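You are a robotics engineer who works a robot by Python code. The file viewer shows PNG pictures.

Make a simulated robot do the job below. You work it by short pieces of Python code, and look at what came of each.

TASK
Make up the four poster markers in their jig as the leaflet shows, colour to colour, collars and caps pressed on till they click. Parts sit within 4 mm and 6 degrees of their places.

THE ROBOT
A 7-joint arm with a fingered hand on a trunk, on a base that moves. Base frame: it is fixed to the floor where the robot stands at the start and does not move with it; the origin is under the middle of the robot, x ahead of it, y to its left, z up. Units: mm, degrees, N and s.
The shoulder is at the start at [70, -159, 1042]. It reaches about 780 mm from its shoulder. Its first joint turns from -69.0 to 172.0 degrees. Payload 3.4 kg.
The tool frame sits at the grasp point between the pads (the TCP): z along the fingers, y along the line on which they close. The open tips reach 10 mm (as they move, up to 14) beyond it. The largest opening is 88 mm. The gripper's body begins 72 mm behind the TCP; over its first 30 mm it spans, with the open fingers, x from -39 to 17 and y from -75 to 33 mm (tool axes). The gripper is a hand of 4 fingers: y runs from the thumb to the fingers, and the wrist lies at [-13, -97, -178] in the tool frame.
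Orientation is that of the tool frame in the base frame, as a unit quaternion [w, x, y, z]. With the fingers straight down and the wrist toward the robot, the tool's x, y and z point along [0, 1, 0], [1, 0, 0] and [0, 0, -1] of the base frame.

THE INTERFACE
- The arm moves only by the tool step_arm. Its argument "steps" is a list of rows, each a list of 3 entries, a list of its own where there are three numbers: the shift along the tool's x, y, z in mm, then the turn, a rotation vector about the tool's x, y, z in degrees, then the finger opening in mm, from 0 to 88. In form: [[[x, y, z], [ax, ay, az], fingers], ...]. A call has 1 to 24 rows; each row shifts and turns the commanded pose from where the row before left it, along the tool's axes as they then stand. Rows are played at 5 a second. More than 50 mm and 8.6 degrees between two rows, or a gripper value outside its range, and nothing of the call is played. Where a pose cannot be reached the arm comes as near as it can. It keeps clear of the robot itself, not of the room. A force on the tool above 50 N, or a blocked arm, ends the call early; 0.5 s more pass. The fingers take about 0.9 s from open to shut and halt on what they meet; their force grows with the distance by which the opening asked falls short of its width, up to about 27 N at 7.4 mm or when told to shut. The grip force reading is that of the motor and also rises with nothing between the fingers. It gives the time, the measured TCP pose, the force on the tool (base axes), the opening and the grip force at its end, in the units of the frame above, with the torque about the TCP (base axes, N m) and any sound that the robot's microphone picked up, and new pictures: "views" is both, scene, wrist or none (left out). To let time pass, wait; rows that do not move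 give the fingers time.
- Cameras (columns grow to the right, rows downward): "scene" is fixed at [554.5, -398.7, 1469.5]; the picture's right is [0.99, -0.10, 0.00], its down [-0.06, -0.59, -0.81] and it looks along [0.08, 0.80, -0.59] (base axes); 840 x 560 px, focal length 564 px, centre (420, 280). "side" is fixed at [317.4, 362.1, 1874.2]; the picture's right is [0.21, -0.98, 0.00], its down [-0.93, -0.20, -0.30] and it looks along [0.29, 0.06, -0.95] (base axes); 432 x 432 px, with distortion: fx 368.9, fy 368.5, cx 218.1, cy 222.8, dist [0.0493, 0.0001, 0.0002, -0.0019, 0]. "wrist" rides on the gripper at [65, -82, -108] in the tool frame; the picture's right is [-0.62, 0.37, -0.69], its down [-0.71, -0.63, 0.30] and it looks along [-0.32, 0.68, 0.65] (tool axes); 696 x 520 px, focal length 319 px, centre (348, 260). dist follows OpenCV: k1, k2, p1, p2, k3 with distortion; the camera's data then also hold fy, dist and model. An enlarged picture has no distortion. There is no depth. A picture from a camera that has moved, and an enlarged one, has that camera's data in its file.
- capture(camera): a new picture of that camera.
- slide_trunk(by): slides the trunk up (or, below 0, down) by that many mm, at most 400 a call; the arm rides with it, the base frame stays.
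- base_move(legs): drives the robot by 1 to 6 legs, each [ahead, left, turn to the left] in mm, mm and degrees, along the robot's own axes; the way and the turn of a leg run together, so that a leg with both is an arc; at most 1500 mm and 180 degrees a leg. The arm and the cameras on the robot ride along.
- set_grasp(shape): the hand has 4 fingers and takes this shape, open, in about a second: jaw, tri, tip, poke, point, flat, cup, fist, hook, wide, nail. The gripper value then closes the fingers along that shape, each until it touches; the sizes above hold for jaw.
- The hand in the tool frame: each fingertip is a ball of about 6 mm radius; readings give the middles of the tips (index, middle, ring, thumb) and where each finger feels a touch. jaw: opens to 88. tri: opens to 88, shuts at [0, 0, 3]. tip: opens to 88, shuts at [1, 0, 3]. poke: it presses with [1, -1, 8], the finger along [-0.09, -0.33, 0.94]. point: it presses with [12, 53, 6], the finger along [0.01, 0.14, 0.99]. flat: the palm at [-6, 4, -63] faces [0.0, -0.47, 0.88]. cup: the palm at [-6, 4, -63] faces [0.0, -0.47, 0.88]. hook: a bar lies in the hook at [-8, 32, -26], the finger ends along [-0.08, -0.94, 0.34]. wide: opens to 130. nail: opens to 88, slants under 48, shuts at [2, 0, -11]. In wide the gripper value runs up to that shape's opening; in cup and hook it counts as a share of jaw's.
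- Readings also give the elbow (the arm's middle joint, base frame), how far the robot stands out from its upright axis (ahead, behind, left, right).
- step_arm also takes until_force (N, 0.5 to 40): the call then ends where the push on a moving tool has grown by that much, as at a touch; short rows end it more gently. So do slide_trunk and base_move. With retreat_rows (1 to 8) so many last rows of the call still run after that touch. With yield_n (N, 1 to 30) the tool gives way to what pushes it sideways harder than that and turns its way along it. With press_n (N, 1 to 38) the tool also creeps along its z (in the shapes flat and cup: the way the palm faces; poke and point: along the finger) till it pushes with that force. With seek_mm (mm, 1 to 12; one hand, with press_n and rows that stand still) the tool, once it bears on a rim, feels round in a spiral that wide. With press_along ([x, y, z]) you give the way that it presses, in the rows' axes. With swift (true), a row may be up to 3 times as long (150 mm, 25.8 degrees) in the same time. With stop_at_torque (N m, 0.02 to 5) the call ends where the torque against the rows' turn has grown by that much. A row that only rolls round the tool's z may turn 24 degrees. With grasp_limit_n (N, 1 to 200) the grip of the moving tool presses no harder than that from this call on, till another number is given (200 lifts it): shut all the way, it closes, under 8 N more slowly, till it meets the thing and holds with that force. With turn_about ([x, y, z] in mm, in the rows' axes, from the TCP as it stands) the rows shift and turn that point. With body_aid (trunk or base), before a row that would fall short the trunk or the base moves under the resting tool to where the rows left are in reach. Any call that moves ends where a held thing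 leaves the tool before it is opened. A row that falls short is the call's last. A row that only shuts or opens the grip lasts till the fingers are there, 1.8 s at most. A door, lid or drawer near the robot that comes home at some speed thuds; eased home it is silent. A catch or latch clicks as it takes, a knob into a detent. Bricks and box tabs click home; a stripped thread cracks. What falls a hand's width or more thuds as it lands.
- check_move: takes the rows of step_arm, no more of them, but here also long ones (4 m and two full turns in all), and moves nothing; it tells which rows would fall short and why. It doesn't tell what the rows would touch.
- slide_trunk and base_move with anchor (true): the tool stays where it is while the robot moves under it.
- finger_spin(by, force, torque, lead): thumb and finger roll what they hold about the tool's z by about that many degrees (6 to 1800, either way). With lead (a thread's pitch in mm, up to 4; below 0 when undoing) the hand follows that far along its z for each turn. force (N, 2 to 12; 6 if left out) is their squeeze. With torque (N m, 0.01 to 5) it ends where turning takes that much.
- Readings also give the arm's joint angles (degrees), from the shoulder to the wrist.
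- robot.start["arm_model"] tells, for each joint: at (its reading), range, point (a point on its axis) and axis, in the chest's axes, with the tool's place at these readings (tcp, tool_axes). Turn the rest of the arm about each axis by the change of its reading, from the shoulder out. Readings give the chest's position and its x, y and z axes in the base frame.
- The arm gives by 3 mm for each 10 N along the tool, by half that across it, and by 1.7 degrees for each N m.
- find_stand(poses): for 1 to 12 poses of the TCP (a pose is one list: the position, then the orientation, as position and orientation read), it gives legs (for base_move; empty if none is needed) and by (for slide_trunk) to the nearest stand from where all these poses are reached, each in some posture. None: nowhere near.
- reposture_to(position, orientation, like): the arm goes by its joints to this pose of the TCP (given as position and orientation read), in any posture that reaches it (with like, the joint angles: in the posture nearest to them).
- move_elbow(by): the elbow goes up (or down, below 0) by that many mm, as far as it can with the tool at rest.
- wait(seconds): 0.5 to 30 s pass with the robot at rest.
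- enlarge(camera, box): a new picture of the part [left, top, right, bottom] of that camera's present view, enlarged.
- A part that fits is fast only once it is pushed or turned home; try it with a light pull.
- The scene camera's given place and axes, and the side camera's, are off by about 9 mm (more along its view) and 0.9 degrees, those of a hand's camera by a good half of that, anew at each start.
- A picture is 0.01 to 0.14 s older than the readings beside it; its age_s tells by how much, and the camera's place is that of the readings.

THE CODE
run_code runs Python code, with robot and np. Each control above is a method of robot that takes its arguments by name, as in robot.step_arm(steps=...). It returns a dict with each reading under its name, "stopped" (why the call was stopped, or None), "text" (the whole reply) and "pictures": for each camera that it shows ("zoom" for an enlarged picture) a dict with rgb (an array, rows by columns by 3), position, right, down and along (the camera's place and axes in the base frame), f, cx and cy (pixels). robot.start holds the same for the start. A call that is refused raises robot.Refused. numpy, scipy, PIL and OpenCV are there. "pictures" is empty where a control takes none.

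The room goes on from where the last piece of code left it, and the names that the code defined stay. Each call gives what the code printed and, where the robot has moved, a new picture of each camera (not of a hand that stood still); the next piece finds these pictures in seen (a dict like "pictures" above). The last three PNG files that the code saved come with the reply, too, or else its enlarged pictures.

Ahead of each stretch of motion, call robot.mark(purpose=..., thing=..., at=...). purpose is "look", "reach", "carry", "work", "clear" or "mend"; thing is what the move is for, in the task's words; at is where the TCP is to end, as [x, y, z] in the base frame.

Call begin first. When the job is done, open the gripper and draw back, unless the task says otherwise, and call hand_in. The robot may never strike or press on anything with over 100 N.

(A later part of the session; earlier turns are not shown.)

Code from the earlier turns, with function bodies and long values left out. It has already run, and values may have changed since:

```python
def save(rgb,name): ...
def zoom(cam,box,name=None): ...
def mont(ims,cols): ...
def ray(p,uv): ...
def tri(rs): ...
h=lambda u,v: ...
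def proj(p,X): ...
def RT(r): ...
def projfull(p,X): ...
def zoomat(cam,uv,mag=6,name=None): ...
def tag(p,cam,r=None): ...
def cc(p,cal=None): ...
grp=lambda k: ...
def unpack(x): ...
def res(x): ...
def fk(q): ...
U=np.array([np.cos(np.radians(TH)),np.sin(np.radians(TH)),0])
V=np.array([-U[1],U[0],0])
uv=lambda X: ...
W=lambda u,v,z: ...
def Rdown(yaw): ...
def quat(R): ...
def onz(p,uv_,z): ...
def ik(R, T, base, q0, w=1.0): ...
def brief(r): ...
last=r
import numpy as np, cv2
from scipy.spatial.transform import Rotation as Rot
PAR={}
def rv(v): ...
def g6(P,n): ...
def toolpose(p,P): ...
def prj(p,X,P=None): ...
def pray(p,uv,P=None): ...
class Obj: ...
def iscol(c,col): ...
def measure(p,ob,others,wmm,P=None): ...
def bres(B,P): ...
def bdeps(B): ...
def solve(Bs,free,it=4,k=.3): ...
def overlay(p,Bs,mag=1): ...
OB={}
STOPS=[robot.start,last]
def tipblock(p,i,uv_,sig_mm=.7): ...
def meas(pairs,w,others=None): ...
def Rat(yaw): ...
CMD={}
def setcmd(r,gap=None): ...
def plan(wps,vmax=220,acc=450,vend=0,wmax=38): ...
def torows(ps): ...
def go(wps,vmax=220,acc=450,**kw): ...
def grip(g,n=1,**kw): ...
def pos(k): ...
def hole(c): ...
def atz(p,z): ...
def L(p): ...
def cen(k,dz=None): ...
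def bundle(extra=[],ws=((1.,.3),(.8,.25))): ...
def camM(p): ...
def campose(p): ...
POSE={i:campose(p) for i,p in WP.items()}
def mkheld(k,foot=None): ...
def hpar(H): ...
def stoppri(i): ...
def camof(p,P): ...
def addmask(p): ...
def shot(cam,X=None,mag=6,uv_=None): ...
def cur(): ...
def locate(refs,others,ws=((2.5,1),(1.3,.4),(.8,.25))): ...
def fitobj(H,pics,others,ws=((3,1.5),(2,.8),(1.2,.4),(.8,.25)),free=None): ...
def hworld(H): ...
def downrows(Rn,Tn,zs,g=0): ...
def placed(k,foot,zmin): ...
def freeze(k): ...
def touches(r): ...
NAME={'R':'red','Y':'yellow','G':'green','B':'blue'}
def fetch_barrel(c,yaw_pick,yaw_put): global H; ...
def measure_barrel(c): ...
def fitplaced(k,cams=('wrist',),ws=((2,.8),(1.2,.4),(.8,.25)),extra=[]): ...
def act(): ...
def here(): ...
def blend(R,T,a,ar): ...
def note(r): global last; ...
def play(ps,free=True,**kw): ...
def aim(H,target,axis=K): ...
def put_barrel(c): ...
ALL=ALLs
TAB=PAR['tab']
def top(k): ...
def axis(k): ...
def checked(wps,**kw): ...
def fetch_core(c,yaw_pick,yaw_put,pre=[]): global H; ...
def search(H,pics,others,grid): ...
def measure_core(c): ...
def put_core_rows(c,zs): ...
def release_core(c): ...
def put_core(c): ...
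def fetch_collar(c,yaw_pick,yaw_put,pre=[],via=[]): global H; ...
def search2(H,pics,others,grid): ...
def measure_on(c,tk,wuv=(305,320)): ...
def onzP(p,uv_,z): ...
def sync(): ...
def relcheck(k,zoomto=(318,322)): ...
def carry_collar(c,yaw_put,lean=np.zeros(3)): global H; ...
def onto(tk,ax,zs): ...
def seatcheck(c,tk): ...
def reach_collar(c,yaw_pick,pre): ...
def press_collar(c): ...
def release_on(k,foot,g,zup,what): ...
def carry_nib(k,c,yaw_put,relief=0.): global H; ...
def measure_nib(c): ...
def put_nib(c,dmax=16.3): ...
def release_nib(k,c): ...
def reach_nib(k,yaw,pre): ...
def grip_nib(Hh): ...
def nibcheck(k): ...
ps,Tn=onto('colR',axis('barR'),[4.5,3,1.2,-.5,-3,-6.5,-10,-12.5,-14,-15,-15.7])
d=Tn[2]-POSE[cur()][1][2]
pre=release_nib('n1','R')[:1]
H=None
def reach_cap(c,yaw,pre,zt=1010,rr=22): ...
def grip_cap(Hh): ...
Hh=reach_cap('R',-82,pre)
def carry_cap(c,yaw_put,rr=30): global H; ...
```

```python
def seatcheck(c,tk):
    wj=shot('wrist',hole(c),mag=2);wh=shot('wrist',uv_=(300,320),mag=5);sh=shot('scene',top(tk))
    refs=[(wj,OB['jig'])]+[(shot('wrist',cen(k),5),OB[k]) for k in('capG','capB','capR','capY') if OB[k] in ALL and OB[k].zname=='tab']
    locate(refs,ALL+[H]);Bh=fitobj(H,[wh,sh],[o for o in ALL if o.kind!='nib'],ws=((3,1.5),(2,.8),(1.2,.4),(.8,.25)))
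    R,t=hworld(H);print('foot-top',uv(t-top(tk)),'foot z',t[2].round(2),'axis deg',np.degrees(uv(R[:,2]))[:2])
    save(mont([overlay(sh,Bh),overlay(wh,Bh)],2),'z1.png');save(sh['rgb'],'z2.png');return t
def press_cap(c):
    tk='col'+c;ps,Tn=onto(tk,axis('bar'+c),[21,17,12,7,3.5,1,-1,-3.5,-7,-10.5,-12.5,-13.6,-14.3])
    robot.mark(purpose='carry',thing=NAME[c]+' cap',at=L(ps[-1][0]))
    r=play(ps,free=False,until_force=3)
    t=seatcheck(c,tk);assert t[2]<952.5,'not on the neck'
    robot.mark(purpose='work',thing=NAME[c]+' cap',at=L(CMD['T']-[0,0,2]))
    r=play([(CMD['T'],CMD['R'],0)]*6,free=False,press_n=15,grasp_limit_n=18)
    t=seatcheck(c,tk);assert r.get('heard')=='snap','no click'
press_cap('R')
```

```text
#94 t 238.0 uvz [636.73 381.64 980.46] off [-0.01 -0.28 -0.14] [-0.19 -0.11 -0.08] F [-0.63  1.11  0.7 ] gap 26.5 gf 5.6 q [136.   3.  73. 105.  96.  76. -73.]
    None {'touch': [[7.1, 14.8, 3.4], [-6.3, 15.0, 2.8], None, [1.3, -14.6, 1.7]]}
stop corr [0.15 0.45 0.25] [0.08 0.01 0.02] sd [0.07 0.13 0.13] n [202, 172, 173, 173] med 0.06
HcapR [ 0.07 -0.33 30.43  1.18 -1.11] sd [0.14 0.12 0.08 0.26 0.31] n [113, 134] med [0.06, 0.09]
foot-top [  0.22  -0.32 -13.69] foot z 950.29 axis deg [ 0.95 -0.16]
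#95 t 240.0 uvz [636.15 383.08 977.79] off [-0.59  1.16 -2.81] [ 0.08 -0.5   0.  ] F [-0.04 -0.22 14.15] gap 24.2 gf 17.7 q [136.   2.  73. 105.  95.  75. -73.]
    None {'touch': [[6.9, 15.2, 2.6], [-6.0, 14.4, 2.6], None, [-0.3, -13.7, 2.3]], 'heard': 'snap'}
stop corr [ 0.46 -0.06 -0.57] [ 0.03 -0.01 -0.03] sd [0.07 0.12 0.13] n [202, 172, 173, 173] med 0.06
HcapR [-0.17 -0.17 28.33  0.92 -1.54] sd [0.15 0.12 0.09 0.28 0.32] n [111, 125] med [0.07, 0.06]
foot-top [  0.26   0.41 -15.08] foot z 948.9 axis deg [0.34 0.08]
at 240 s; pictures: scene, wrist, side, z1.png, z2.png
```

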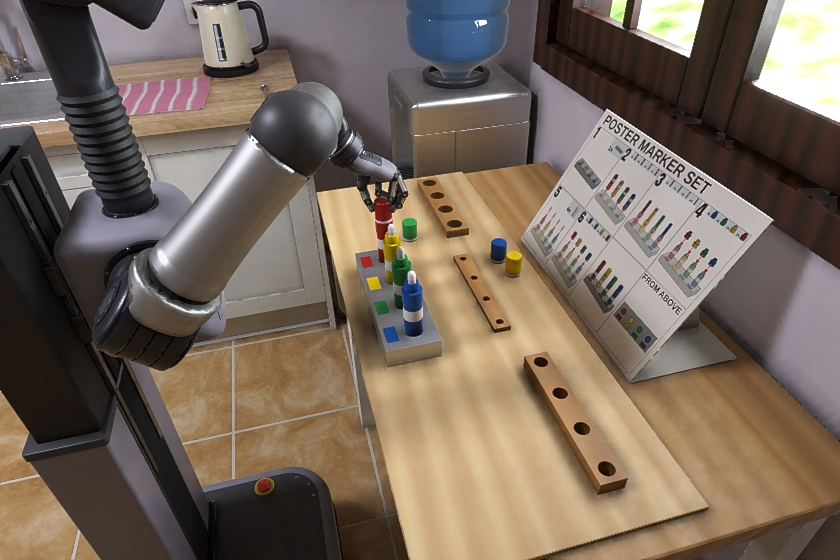

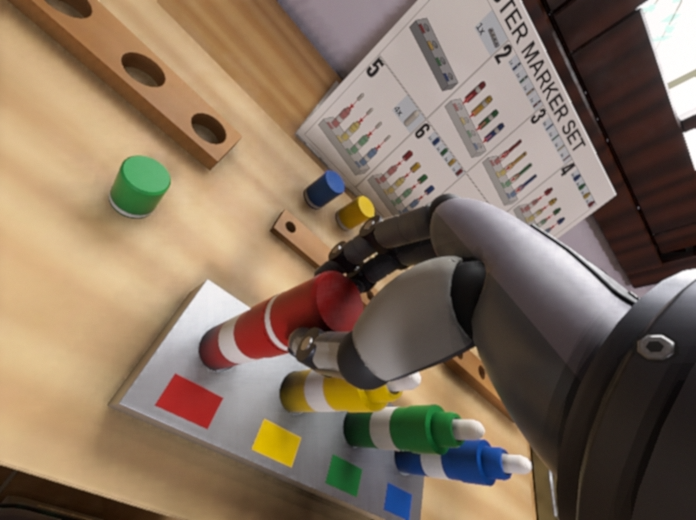

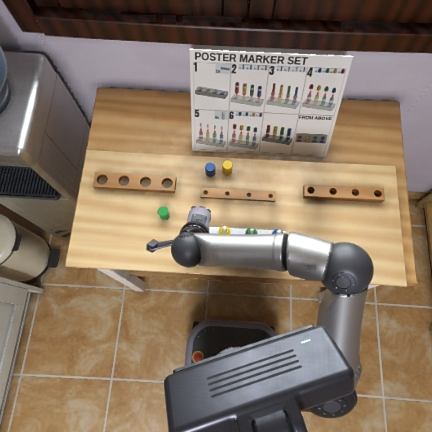

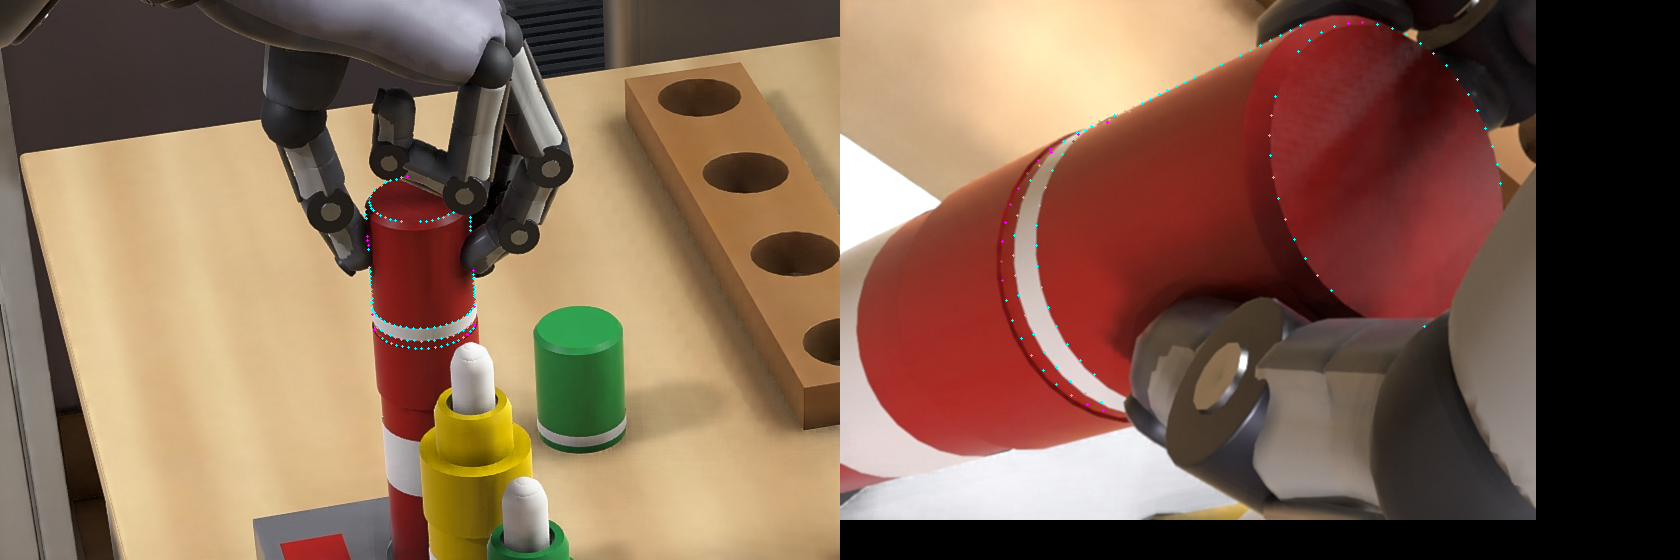

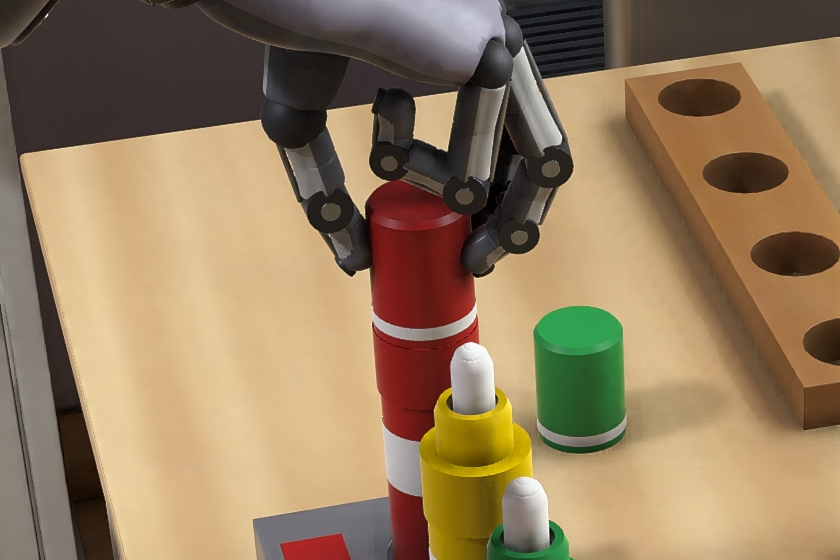

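```python
pre=release_on('capR',atz(top('colR'),948.9),45,1018,'red cap')
Hh=reach_cap('G',-5,pre,zt=1018,rr=40);print(last['elbow'])
grip_cap(Hh);carry_cap('G',-8,rr=40);measure_on('G','colG',wuv=(300,320))
```

```text
#96 t 241.7 uvz [638.   383.34 975.66] off [ 1.26  1.42 -2.98] [-0.16 -0.1  -0.05] F [-0.06 -0.4   0.1 ] gap 44.4 gf 0.1 q [136.   2.  72. 105.  95.  75. -73.]
#97 t 244.7 uvz [709.79 492.66 859.49] off [ 0.44  0.69 -0.76] [-0.14  0.16  0.18] F [-0.55  0.39  0.2 ] gap 42.8 gf 0.1 q [ 97. -18.  82.  67.  63.  84. -87.]
HcapG [-1.06 -0.67 29.32  0.    0.  ] sd [0.21 0.38 0.58] n [106] med [0.04]
[514.8, 288.2, 1069.0]
#98 t 246.1 uvz [710.06 491.5  860.65] off [0.61 0.35 0.67] [0.01 0.2  0.13] F [ 0.31  0.05 -0.3 ] gap 26.2 gf 5.3 q [ 97. -18.  82.  67.  63.  84. -87.]
    None {'touch': [[5.6, 13.3, 2.4], [-6.9, 14.2, 2.5], None, [-1.3, -14.1, 1.8]]}
#99 t 250.0 uvz [ 636.99  242.56 1015.58] off [ 0.61  0.5  -1.43] [0.21 0.02 0.17] F [ 0.08 -0.11 -0.8 ] gap 24.4 gf 5.2 q [120.  35.  92. 123.  84.  96. -85.]
    None {'touch': [[4.6, 14.0, 2.9], [-7.3, 14.1, 4.0], None, [-1.4, -15.1, 2.7]]}
stop corr [0.09 0.01 0.03] [ 0.05 -0.    0.02] sd [0.14 0.19 0.19] n [227, 174, 172] med 0.06
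HcapG [ 0.73 -0.15 29.49 -0.52  2.59] sd [0.13 0.14 0.09 0.28 0.31] n [110, 104] med [0.05, 0.06]
barG [589.5  339.32 835.8    0.25   0.07] sd [0.27 0.25 0.2  0.21] n [117, 23] med [0.09, 0.23]
colG [589.53 339.04 928.18   0.25   0.07] sd [0.06 0.08 0.11] n [146, 137] med [0.08, 0.1]
top [635.5  242.04 964.04] foot-top [ 1.53  1.4  22.08] axis deg [-0.85 -2.76] target axis [ 0.03 -0.26]
at 250 s; pictures: scene, wrist, side, z3.png, z1.png, z2.png
```

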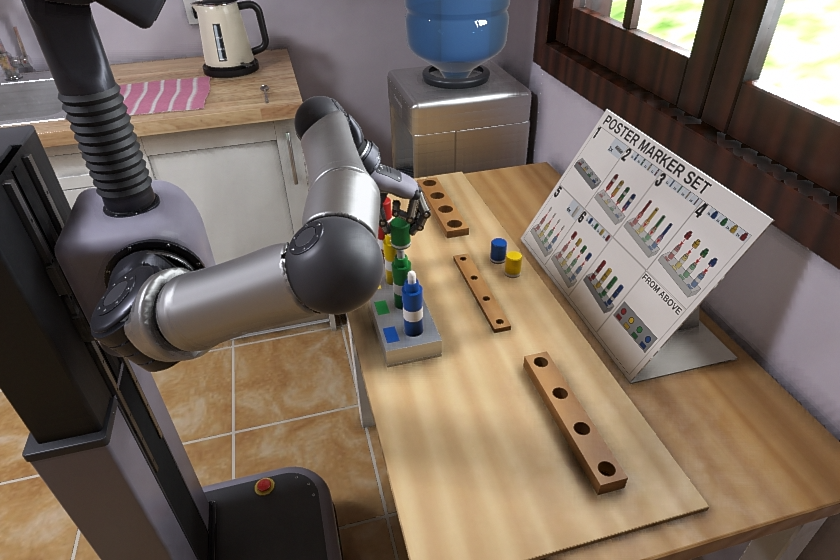

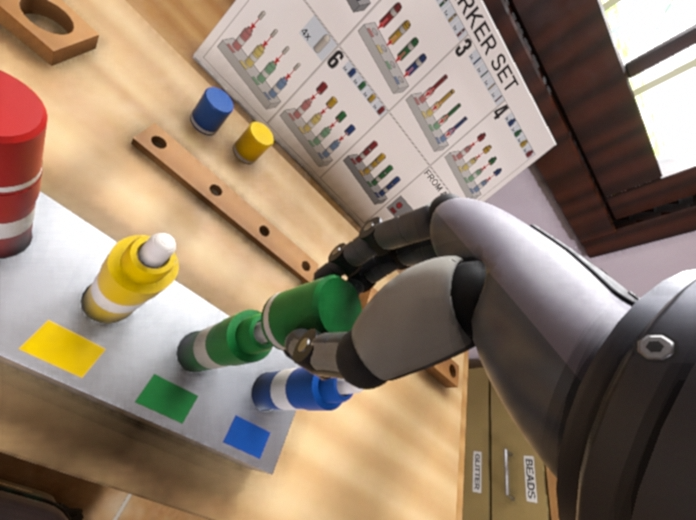

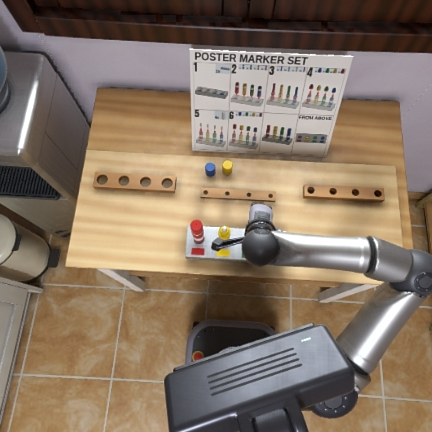

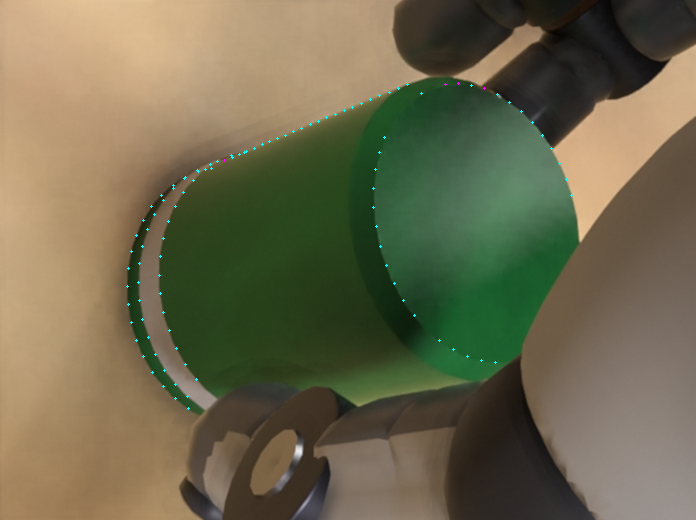

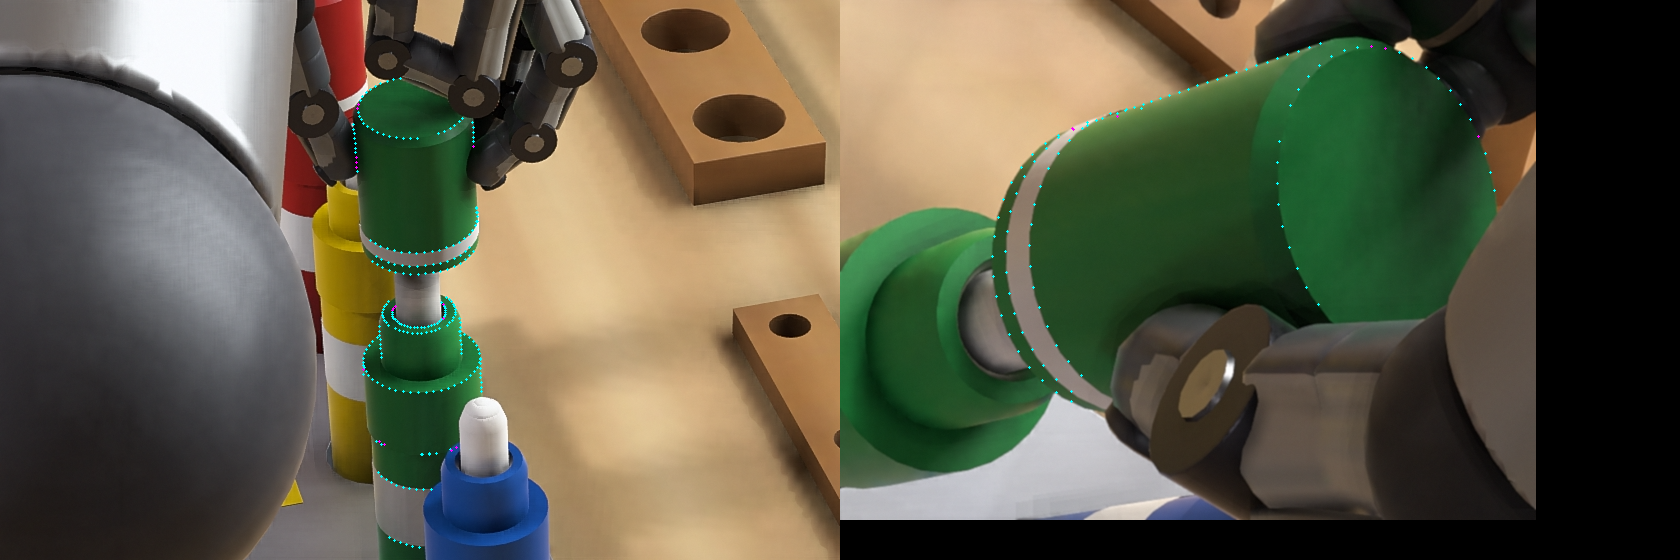

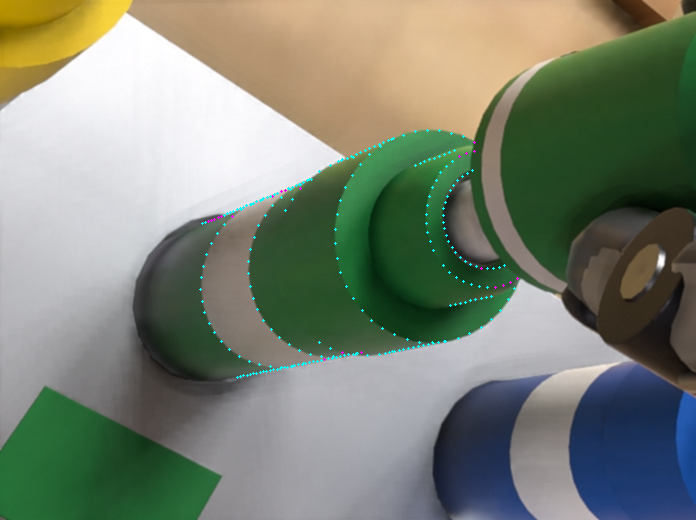

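```python
press_cap('G')
def chest(r):
    return np.array(r['chest axes']).T,np.array(r['chest position'])
def simik(q,poses,r):
    Rb,o=chest(r);q=np.array(q,float);out=[]
    for T,R,_ in poses:
        Rl=Rb.T@R;Tl=Rb.T@(T-o)
        for it in range(6):
            def e(q):
                a,t,ps=fk(q);return np.r_[Tl-t,Rot.from_matrix(Rl@a.T).as_rotvec()*300]
            e0=e(q);J=np.array([(e0-e(q+np.eye(7)[i]*.01))/.01 for i in range(7)]).T
            q=q+np.linalg.pinv(J)@e0
        ps=fk(q)[2]@Rb.T+o;out.append((q.copy(),ps[3],ps[5]))
    return out
def between(a,b,n=15):
    (R0,T0_),(R1,T1)=a,b;w=Rot.from_matrix(R0.T@R1).as_rotvec()
    return [(T0_+f*(T1-T0_),R0@Rot.from_rotvec(f*w).as_matrix(),0) for f in np.linspace(0,1,n)]
for i,j in((58,59),(64,65),(85,86),(96,97),(98,99)):
    o=simik(STOPS[i]['joint angles'],between(POSE[i],POSE[j]),STOPS[i])[-1];print(i,j,uv(o[1]),uv(np.array(STOPS[j]['elbow'])))
print('now',uv(np.array(last['elbow'])))
for c in 'YB':
    o=simik(last['joint angles'],between(POSE[cur()],(Rat(-12),pos('cap'+c)+[0,0,30])),last)[-1];el,wr=uv(o[1]),uv(o[2]);f=(636-el[0])/(wr[0]-el[0])
    print(c,o[0].round(),el,wr,'over the row',el+f*(wr-el))
```

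```text
#100 t 252.8 uvz [635.82 242.6  979.52] off [ 0.31  0.42 -0.61] [-0.02 -0.01  0.09] F [-0.97  0.26  0.6 ] gap 23.5 gf 5.8 q [118.  33.  87. 125.  81.  95. -82.]
    None {'touch': [[6.1, 13.7, 3.5], [-5.3, 13.6, 3.4], None, [-1.0, -14.6, 1.7]]}
stop corr [0.1  0.52 0.33] [ 0.04 -0.01  0.05] sd [0.11 0.16 0.19] n [206, 174, 173] med 0.06
HcapG [ 0.08 -0.26 29.46 -0.34  1.08] sd [0.14 0.14 0.09 0.29 0.32] n [109, 111] med [0.06, 0.09]
foot-top [ -0.25  -0.05 -13.63] foot z 950.41 axis deg [0.36 1.4 ]
#101 t 254.8 uvz [634.78 242.81 976.14] off [-0.73  0.63 -3.99] [ 0.06 -0.49  0.17] F [ 0.29  0.39 14.13] gap 22.9 gf 18.2 q [118.  33.  87. 126.  80.  94. -82.]
    None {'touch': [[5.9, 13.3, 3.1], [-7.7, 15.1, 2.8], None, [-0.1, -14.5, 1.8]], 'heard': 'snap'}
stop corr [ 0.8   0.15 -0.15] [ 0.07 -0.03 -0.02] sd [0.11 0.15 0.19] n [207, 174, 173] med 0.07
HcapG [ 0.    0.08 27.13  0.07  2.41] sd [0.15 0.14 0.1  0.29 0.32] n [110, 108] med [0.06, 0.07]
foot-top [ -0.01  -0.18 -15.17] foot z 948.88 axis deg [ 0.09 -0.09]
58 59 [ 564.71   40.2  1122.47] [ 567.62   37.99 1120.3 ]
64 65 [ 544.57  -30.29 1121.42] [ 543.23  -34.48 1118.4 ]
85 86 [ 560.58  144.94 1129.2 ] [ 557.68  146.7  1134.9 ]
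96 97 [ 528.36  223.79 1132.33] [ 553.69  203.73 1069.  ]
98 99 [ 525.81  -46.5  1143.83] [ 513.5   -45.04 1168.5 ]
now [ 525.04  -41.92 1160.  ]
Y [  96.    2.   77.   58.   67.   70. -105.] [ 576.59  103.25 1069.78] [ 769.04  322.78 1038.09] over the row [ 636.    171.02 1060.  ]
B [  96.   -8.   77.   49.   68.   71. -105.] [ 569.73  151.13 1064.81] [ 759.26  373.84 1038.09] over the row [ 636.    229.   1055.47]
at 255 s; pictures: scene, wrist, side, z1.png, z2.png
```

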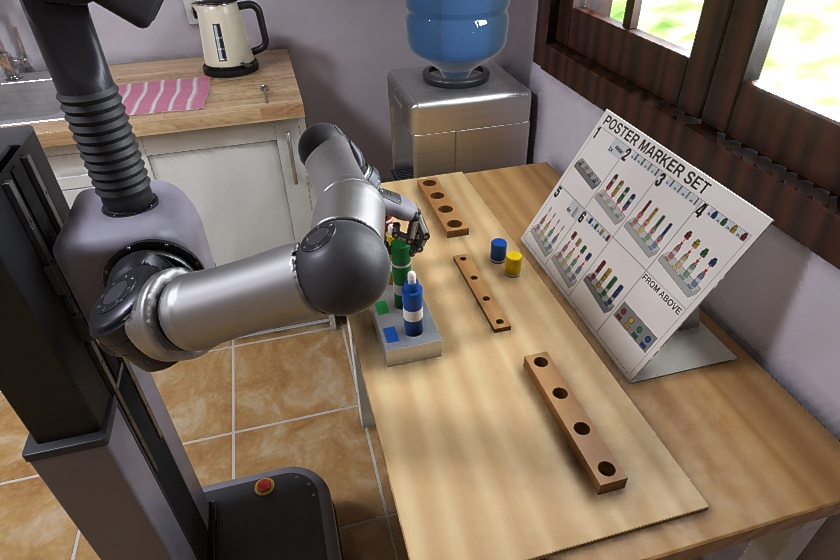

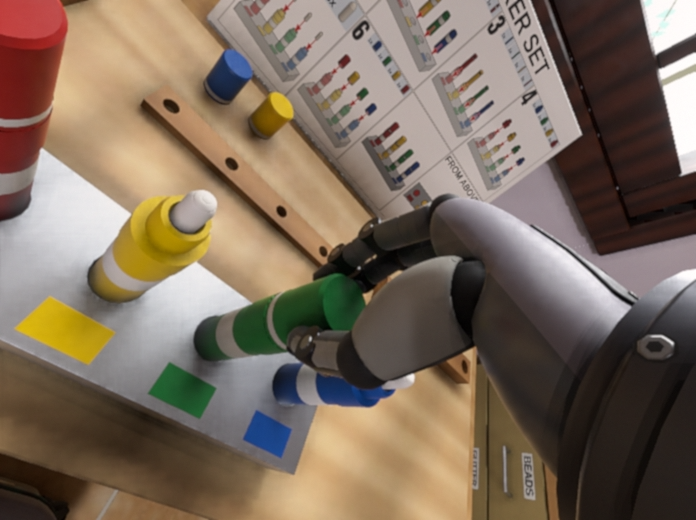

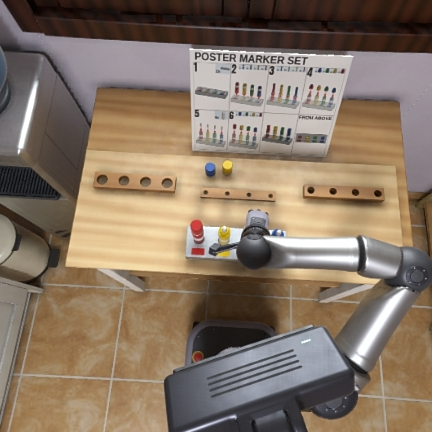

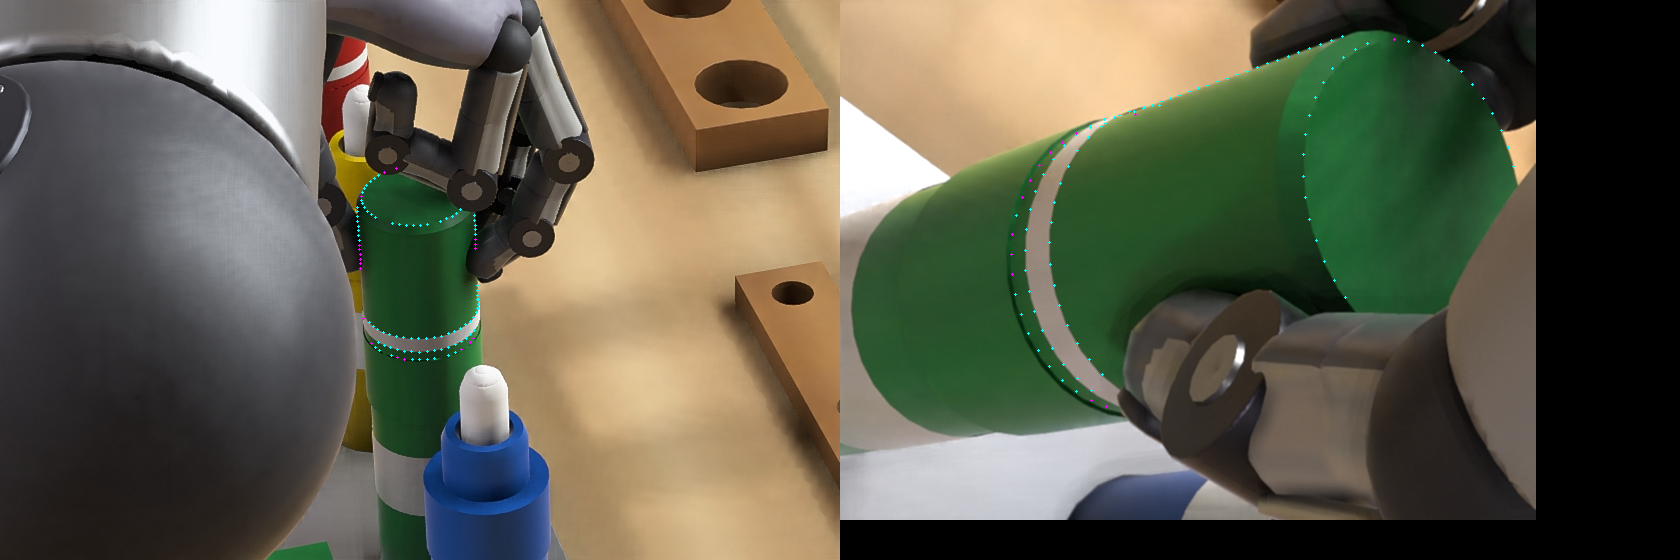

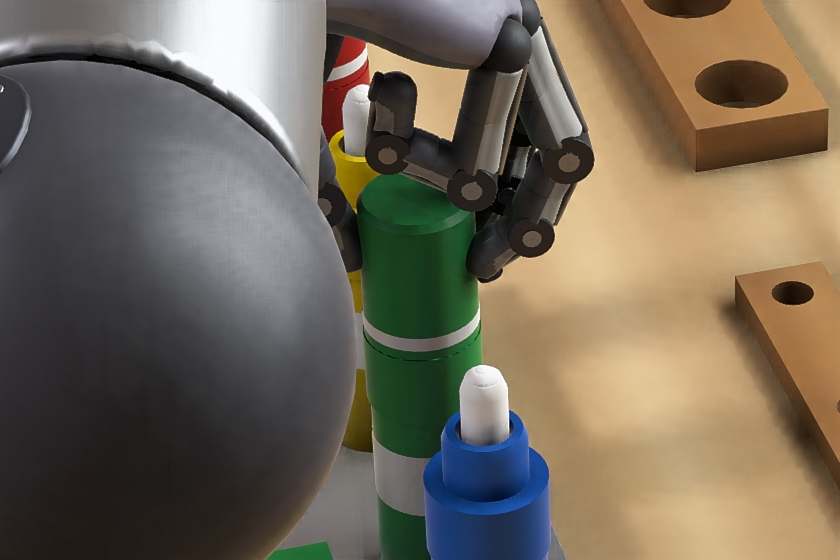

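```python
pre=release_on('capG',atz(top('colG'),948.9),45,1018,'green cap')
robot.mark(purpose='reach',thing='yellow cap',at=L(pos('capY')+[0,0,30]))
r=robot.move_elbow(by=55);R,T=note(r);print(r['stopped'],uv(np.array(r['elbow'])),uv(T-CMD['T']),r['ft_force'])
pre.append(dict(p=atz(CMD['T']+70*U+20*V,1018),r=40))
Hh=reach_cap('Y',-12,pre,zt=965,rr=50);print(uv(np.array(last['elbow'])))
grip_cap(Hh);carry_cap('Y',-8,rr=60);measure_on('Y','colY',wuv=(300,320))
```

```text
#102 t 256.4 uvz [636.22 243.89 975.54] off [ 0.72  1.7  -1.44] [-0.01 -0.14  0.19] F [ 0.17 -0.23  0.  ] gap 44.2 gf 0.0 q [118.  33.  87. 126.  80.  94. -82.]
None [ 492.97  -31.55 1208.3 ] [ 0.48  1.75 -0.  ] [-0.2, 0.3, 0.5]
#104 t 261.1 uvz [867.68 315.63 860.26] off [0.54 0.81 0.02] [-0.06 -0.12  0.15] F [ 0.15 -0.33 -0.7 ] gap 43.3 gf 0.1 q [ 104.    0.   62.   59.   79.   63. -102.]
HcapY [ 0.06 -1.31 29.27  0.    0.  ] sd [0.21 0.39 0.58] n [114] med [0.07]
[ 573.32  112.01 1099.  ]
#105 t 262.3 uvz [867.61 315.64 860.2 ] off [ 0.29  0.53 -0.05] [-0.12 -0.06  0.11] F [-0.03 -0.01  0.  ] gap 26.5 gf 5.9 q [ 104.    0.   62.   59.   79.   63. -102.]
    None {'touch': [[5.0, 14.9, 3.4], [-6.5, 15.3, 2.7], None, [0.5, -13.4, 1.6]]}
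#106 t 266.0 uvz [ 636.56  313.   1015.01] off [-0.49  0.85 -1.54] [ 0.06  0.08 -0.26] F [ 0.67  0.4  -0.5 ] gap 25.3 gf 5.8 q [134.  18.  79. 113.  94.  84. -80.]
    None {'touch': [[5.3, 15.2, 3.1], [-5.7, 14.9, 3.3], None, [-0.4, -13.7, 2.7]]}
stop corr [ 0.52 -0.8   0.39] [-0.05  0.01  0.04] sd [0.13 0.18 0.16] n [273, 173] med 0.07
HcapY [-0.47 -0.4  29.45  0.09 -0.17] sd [0.14 0.12 0.08 0.26 0.3 ] n [110, 135] med [0.05, 0.09]
barY [578.88 408.69 835.8    0.15   0.31] sd [0.26 0.25 0.21 0.2 ] n [115, 33] med [0.1, 0.15]
colY [579.08 408.51 928.15   0.15   0.31] sd [0.06 0.07 0.1 ] n [145, 118] med [0.07, 0.05]
top [636.25 312.33 964.01] foot-top [ 0.31 -0.53 21.95] axis deg [0.21 0.13] target axis [ 0.28 -0.2 ]
at 266 s; pictures: scene, wrist, side, z3.png, z1.png, z2.png
```

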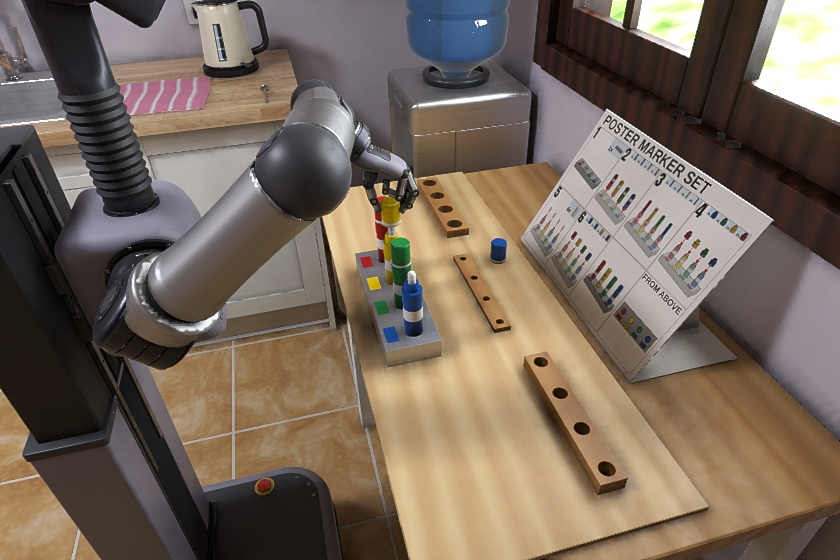

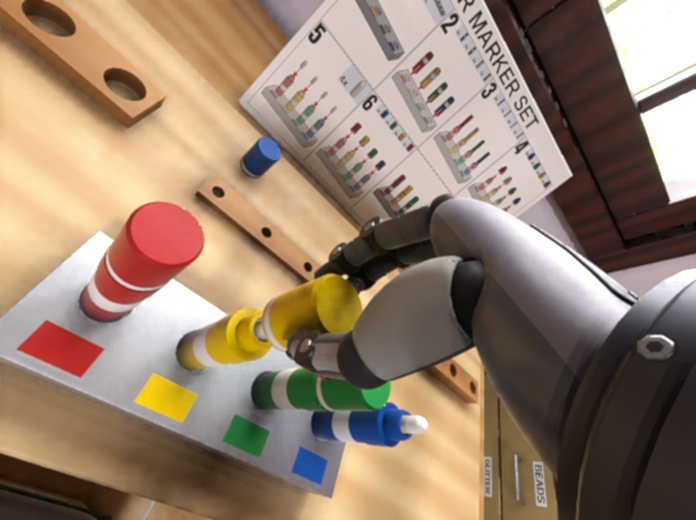

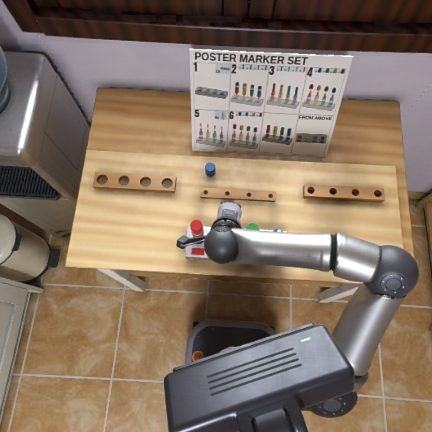

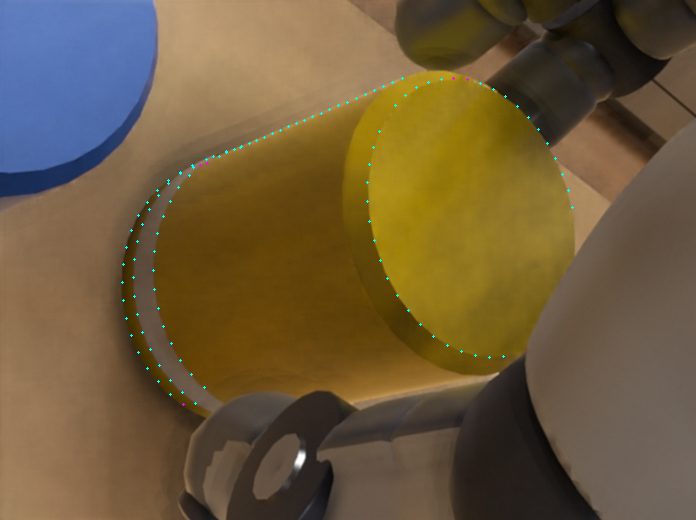

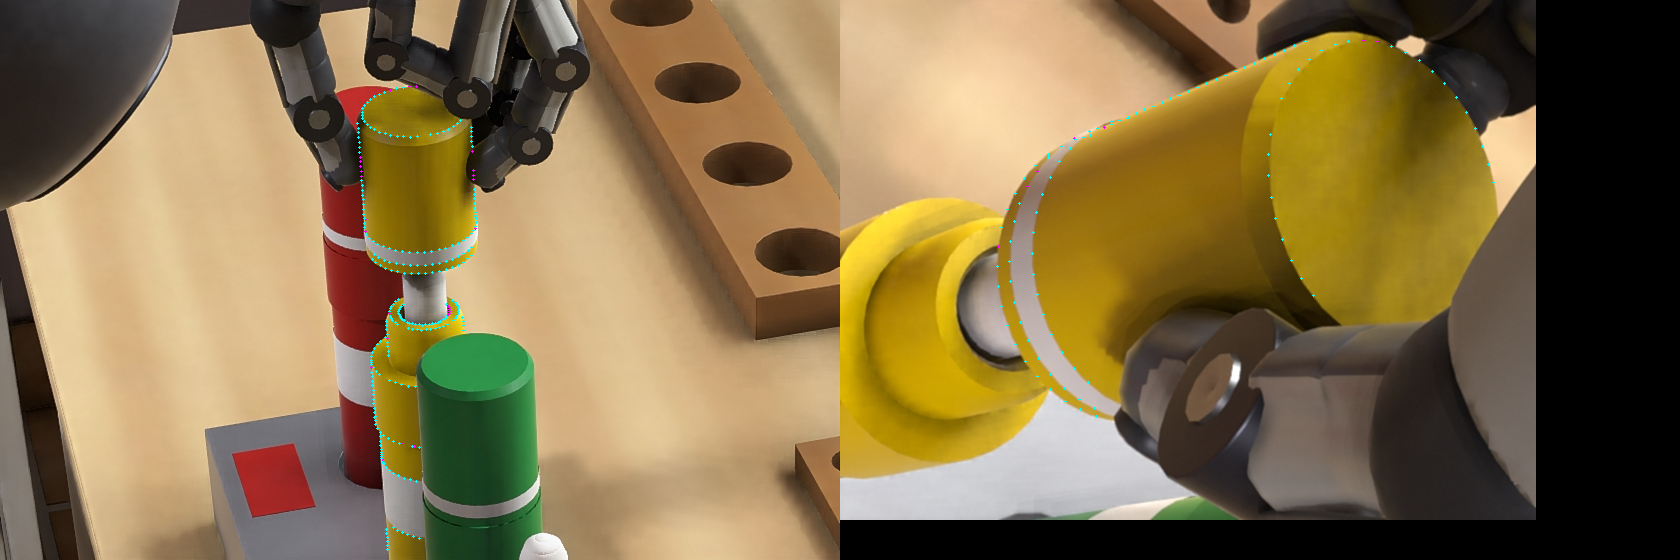

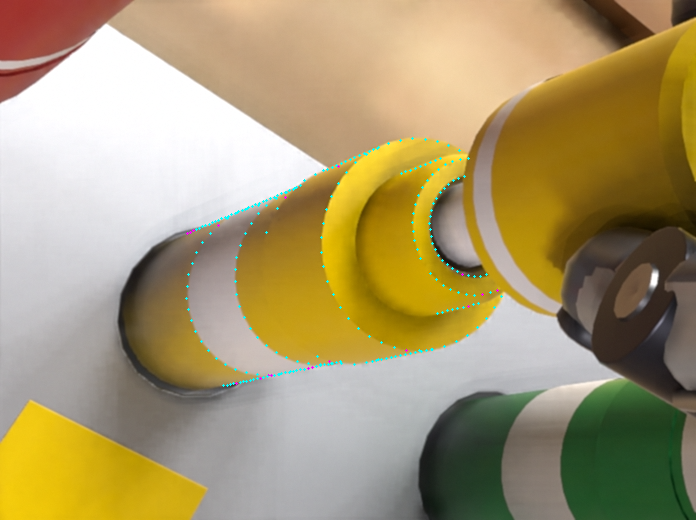

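```python
press_cap('Y')
pre=release_on('capY',atz(top('colY'),948.9),45,1018,'yellow cap')
pre.append(dict(p=atz(CMD['T']+70*U+15*V,1018),r=40))
Hh=reach_cap('B',-12,pre,zt=965,rr=50);print(uv(np.array(last['elbow'])))
grip_cap(Hh);carry_cap('B',-8,rr=60);measure_on('B','colB',wuv=(300,320))
```

```text
#107 t 268.9 uvz [636.53 312.76 979.72] off [ 0.01 -0.09 -0.05] [-0.3   0.   -0.12] F [0.9  0.57 1.2 ] gap 26.5 gf 5.7 q [132.  17.  76. 117.  90.  81. -75.]
    None {'touch': [[5.4, 14.7, 2.7], [-5.6, 15.0, 2.8], None, [-1.5, -14.3, 1.6]]}
stop corr [-0.03  0.08 -0.12] [-0.02 -0.   -0.01] sd [0.1  0.15 0.16] n [252, 172] med 0.06
HcapY [ 0.03 -0.36 29.15  0.43  0.32] sd [0.15 0.13 0.11 0.27 0.31] n [109, 104] med [0.06, 0.13]
foot-top [ -0.15   0.61 -13.56] foot z 950.45 axis deg [ 0.47 -0.41]
#108 t 270.9 uvz [636.36 312.82 975.82] off [-0.17 -0.03 -3.95] [ 0.34 -0.41 -0.09] F [-0.37 -0.13 14.4 ] gap 23.7 gf 18.3 q [132.  18.  75. 117.  88.  80. -74.]
    None {'touch': [[6.0, 14.8, 3.5], [-6.9, 14.9, 3.3], None, [-1.3, -13.3, 2.5]], 'heard': 'snap'}
stop corr [0.35 0.16 0.03] [ 0.   -0.04 -0.08] sd [0.1  0.14 0.16] n [248, 173] med 0.07
HcapY [-0.54  0.34 26.86  1.03 -0.7 ] sd [0.16 0.14 0.13 0.28 0.33] n [110, 80] med [0.08, 0.12]
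foot-top [  0.89   0.38 -15.02] foot z 948.99 axis deg [ 0.76 -0.14]
#109 t 272.4 uvz [637.86 312.17 973.59] off [ 1.34 -0.68 -3.09] [-0.    0.03 -0.15] F [ 1.03  0.14 -0.2 ] gap 44.9 gf 0.0 q [131.  18.  75. 117.  89.  80. -74.]
#110 t 276.0 uvz [858.26 364.38 861.69] off [ 0.9  -1.49  1.45] [-0.14  0.16  0.13] F [-0.85 -0.27 -0.4 ] gap 43.4 gf 0.1 q [ 103.   -9.   63.   50.   82.   65. -102.]
HcapB [ 0.53 -1.75 30.47  0.    0.  ] sd [0.19 0.34 0.53] n [113] med [0.04]
[ 568.12  160.12 1091.3 ]
#111 t 277.3 uvz [857.28 365.08 861.3 ] off [ 0.52 -1.01  0.55] [-0.02  0.13  0.08] F [ 0.49 -0.08  0.3 ] gap 26.2 gf 6.2 q [ 103.   -9.   63.   50.   82.   65. -102.]
    None {'touch': [[6.3, 14.4, 4.1], [-7.0, 13.9, 2.8], None, [-1.5, -15.2, 2.2]]}
#112 t 281.1 uvz [ 637.04  173.5  1017.45] off [ 0.25 -0.02 -0.22] [-0.15 -0.12 -0.06] F [-0.97 -0.35 -0.2 ] gap 24.0 gf 6.0 q [138.  48.  73. 130.  90.  84. -93.]
    None {'touch': [[6.3, 13.7, 3.2], [-5.7, 14.0, 2.9], None, [-0.3, -14.7, 2.2]]}
stop corr [-0.77  0.92 -0.26] [0.03 0.03 0.02] sd [0.26 0.26 0.37] n [161] med 0.09
HcapB [ 0.27  0.24 31.24 -0.42  0.04] sd [0.14 0.12 0.09 0.28 0.32] n [108, 116] med [0.05, 0.07]
barB [600.72 270.98 835.8   -0.31   0.04] sd [0.27 0.24 0.19 0.2 ] n [119, 57] med [0.09, 0.13]
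colB [600.76 271.22 928.12  -0.31   0.04] sd [0.06 0.07 0.1 ] n [142, 168] med [0.09, 0.09]
top [635.96 173.65 963.98] foot-top [ 0.63  0.95 21.96] axis deg [-0.52  0.13] target axis [0.09 0.3 ]
at 281 s; pictures: scene, wrist, side, z3.png, z1.png, z2.png
```

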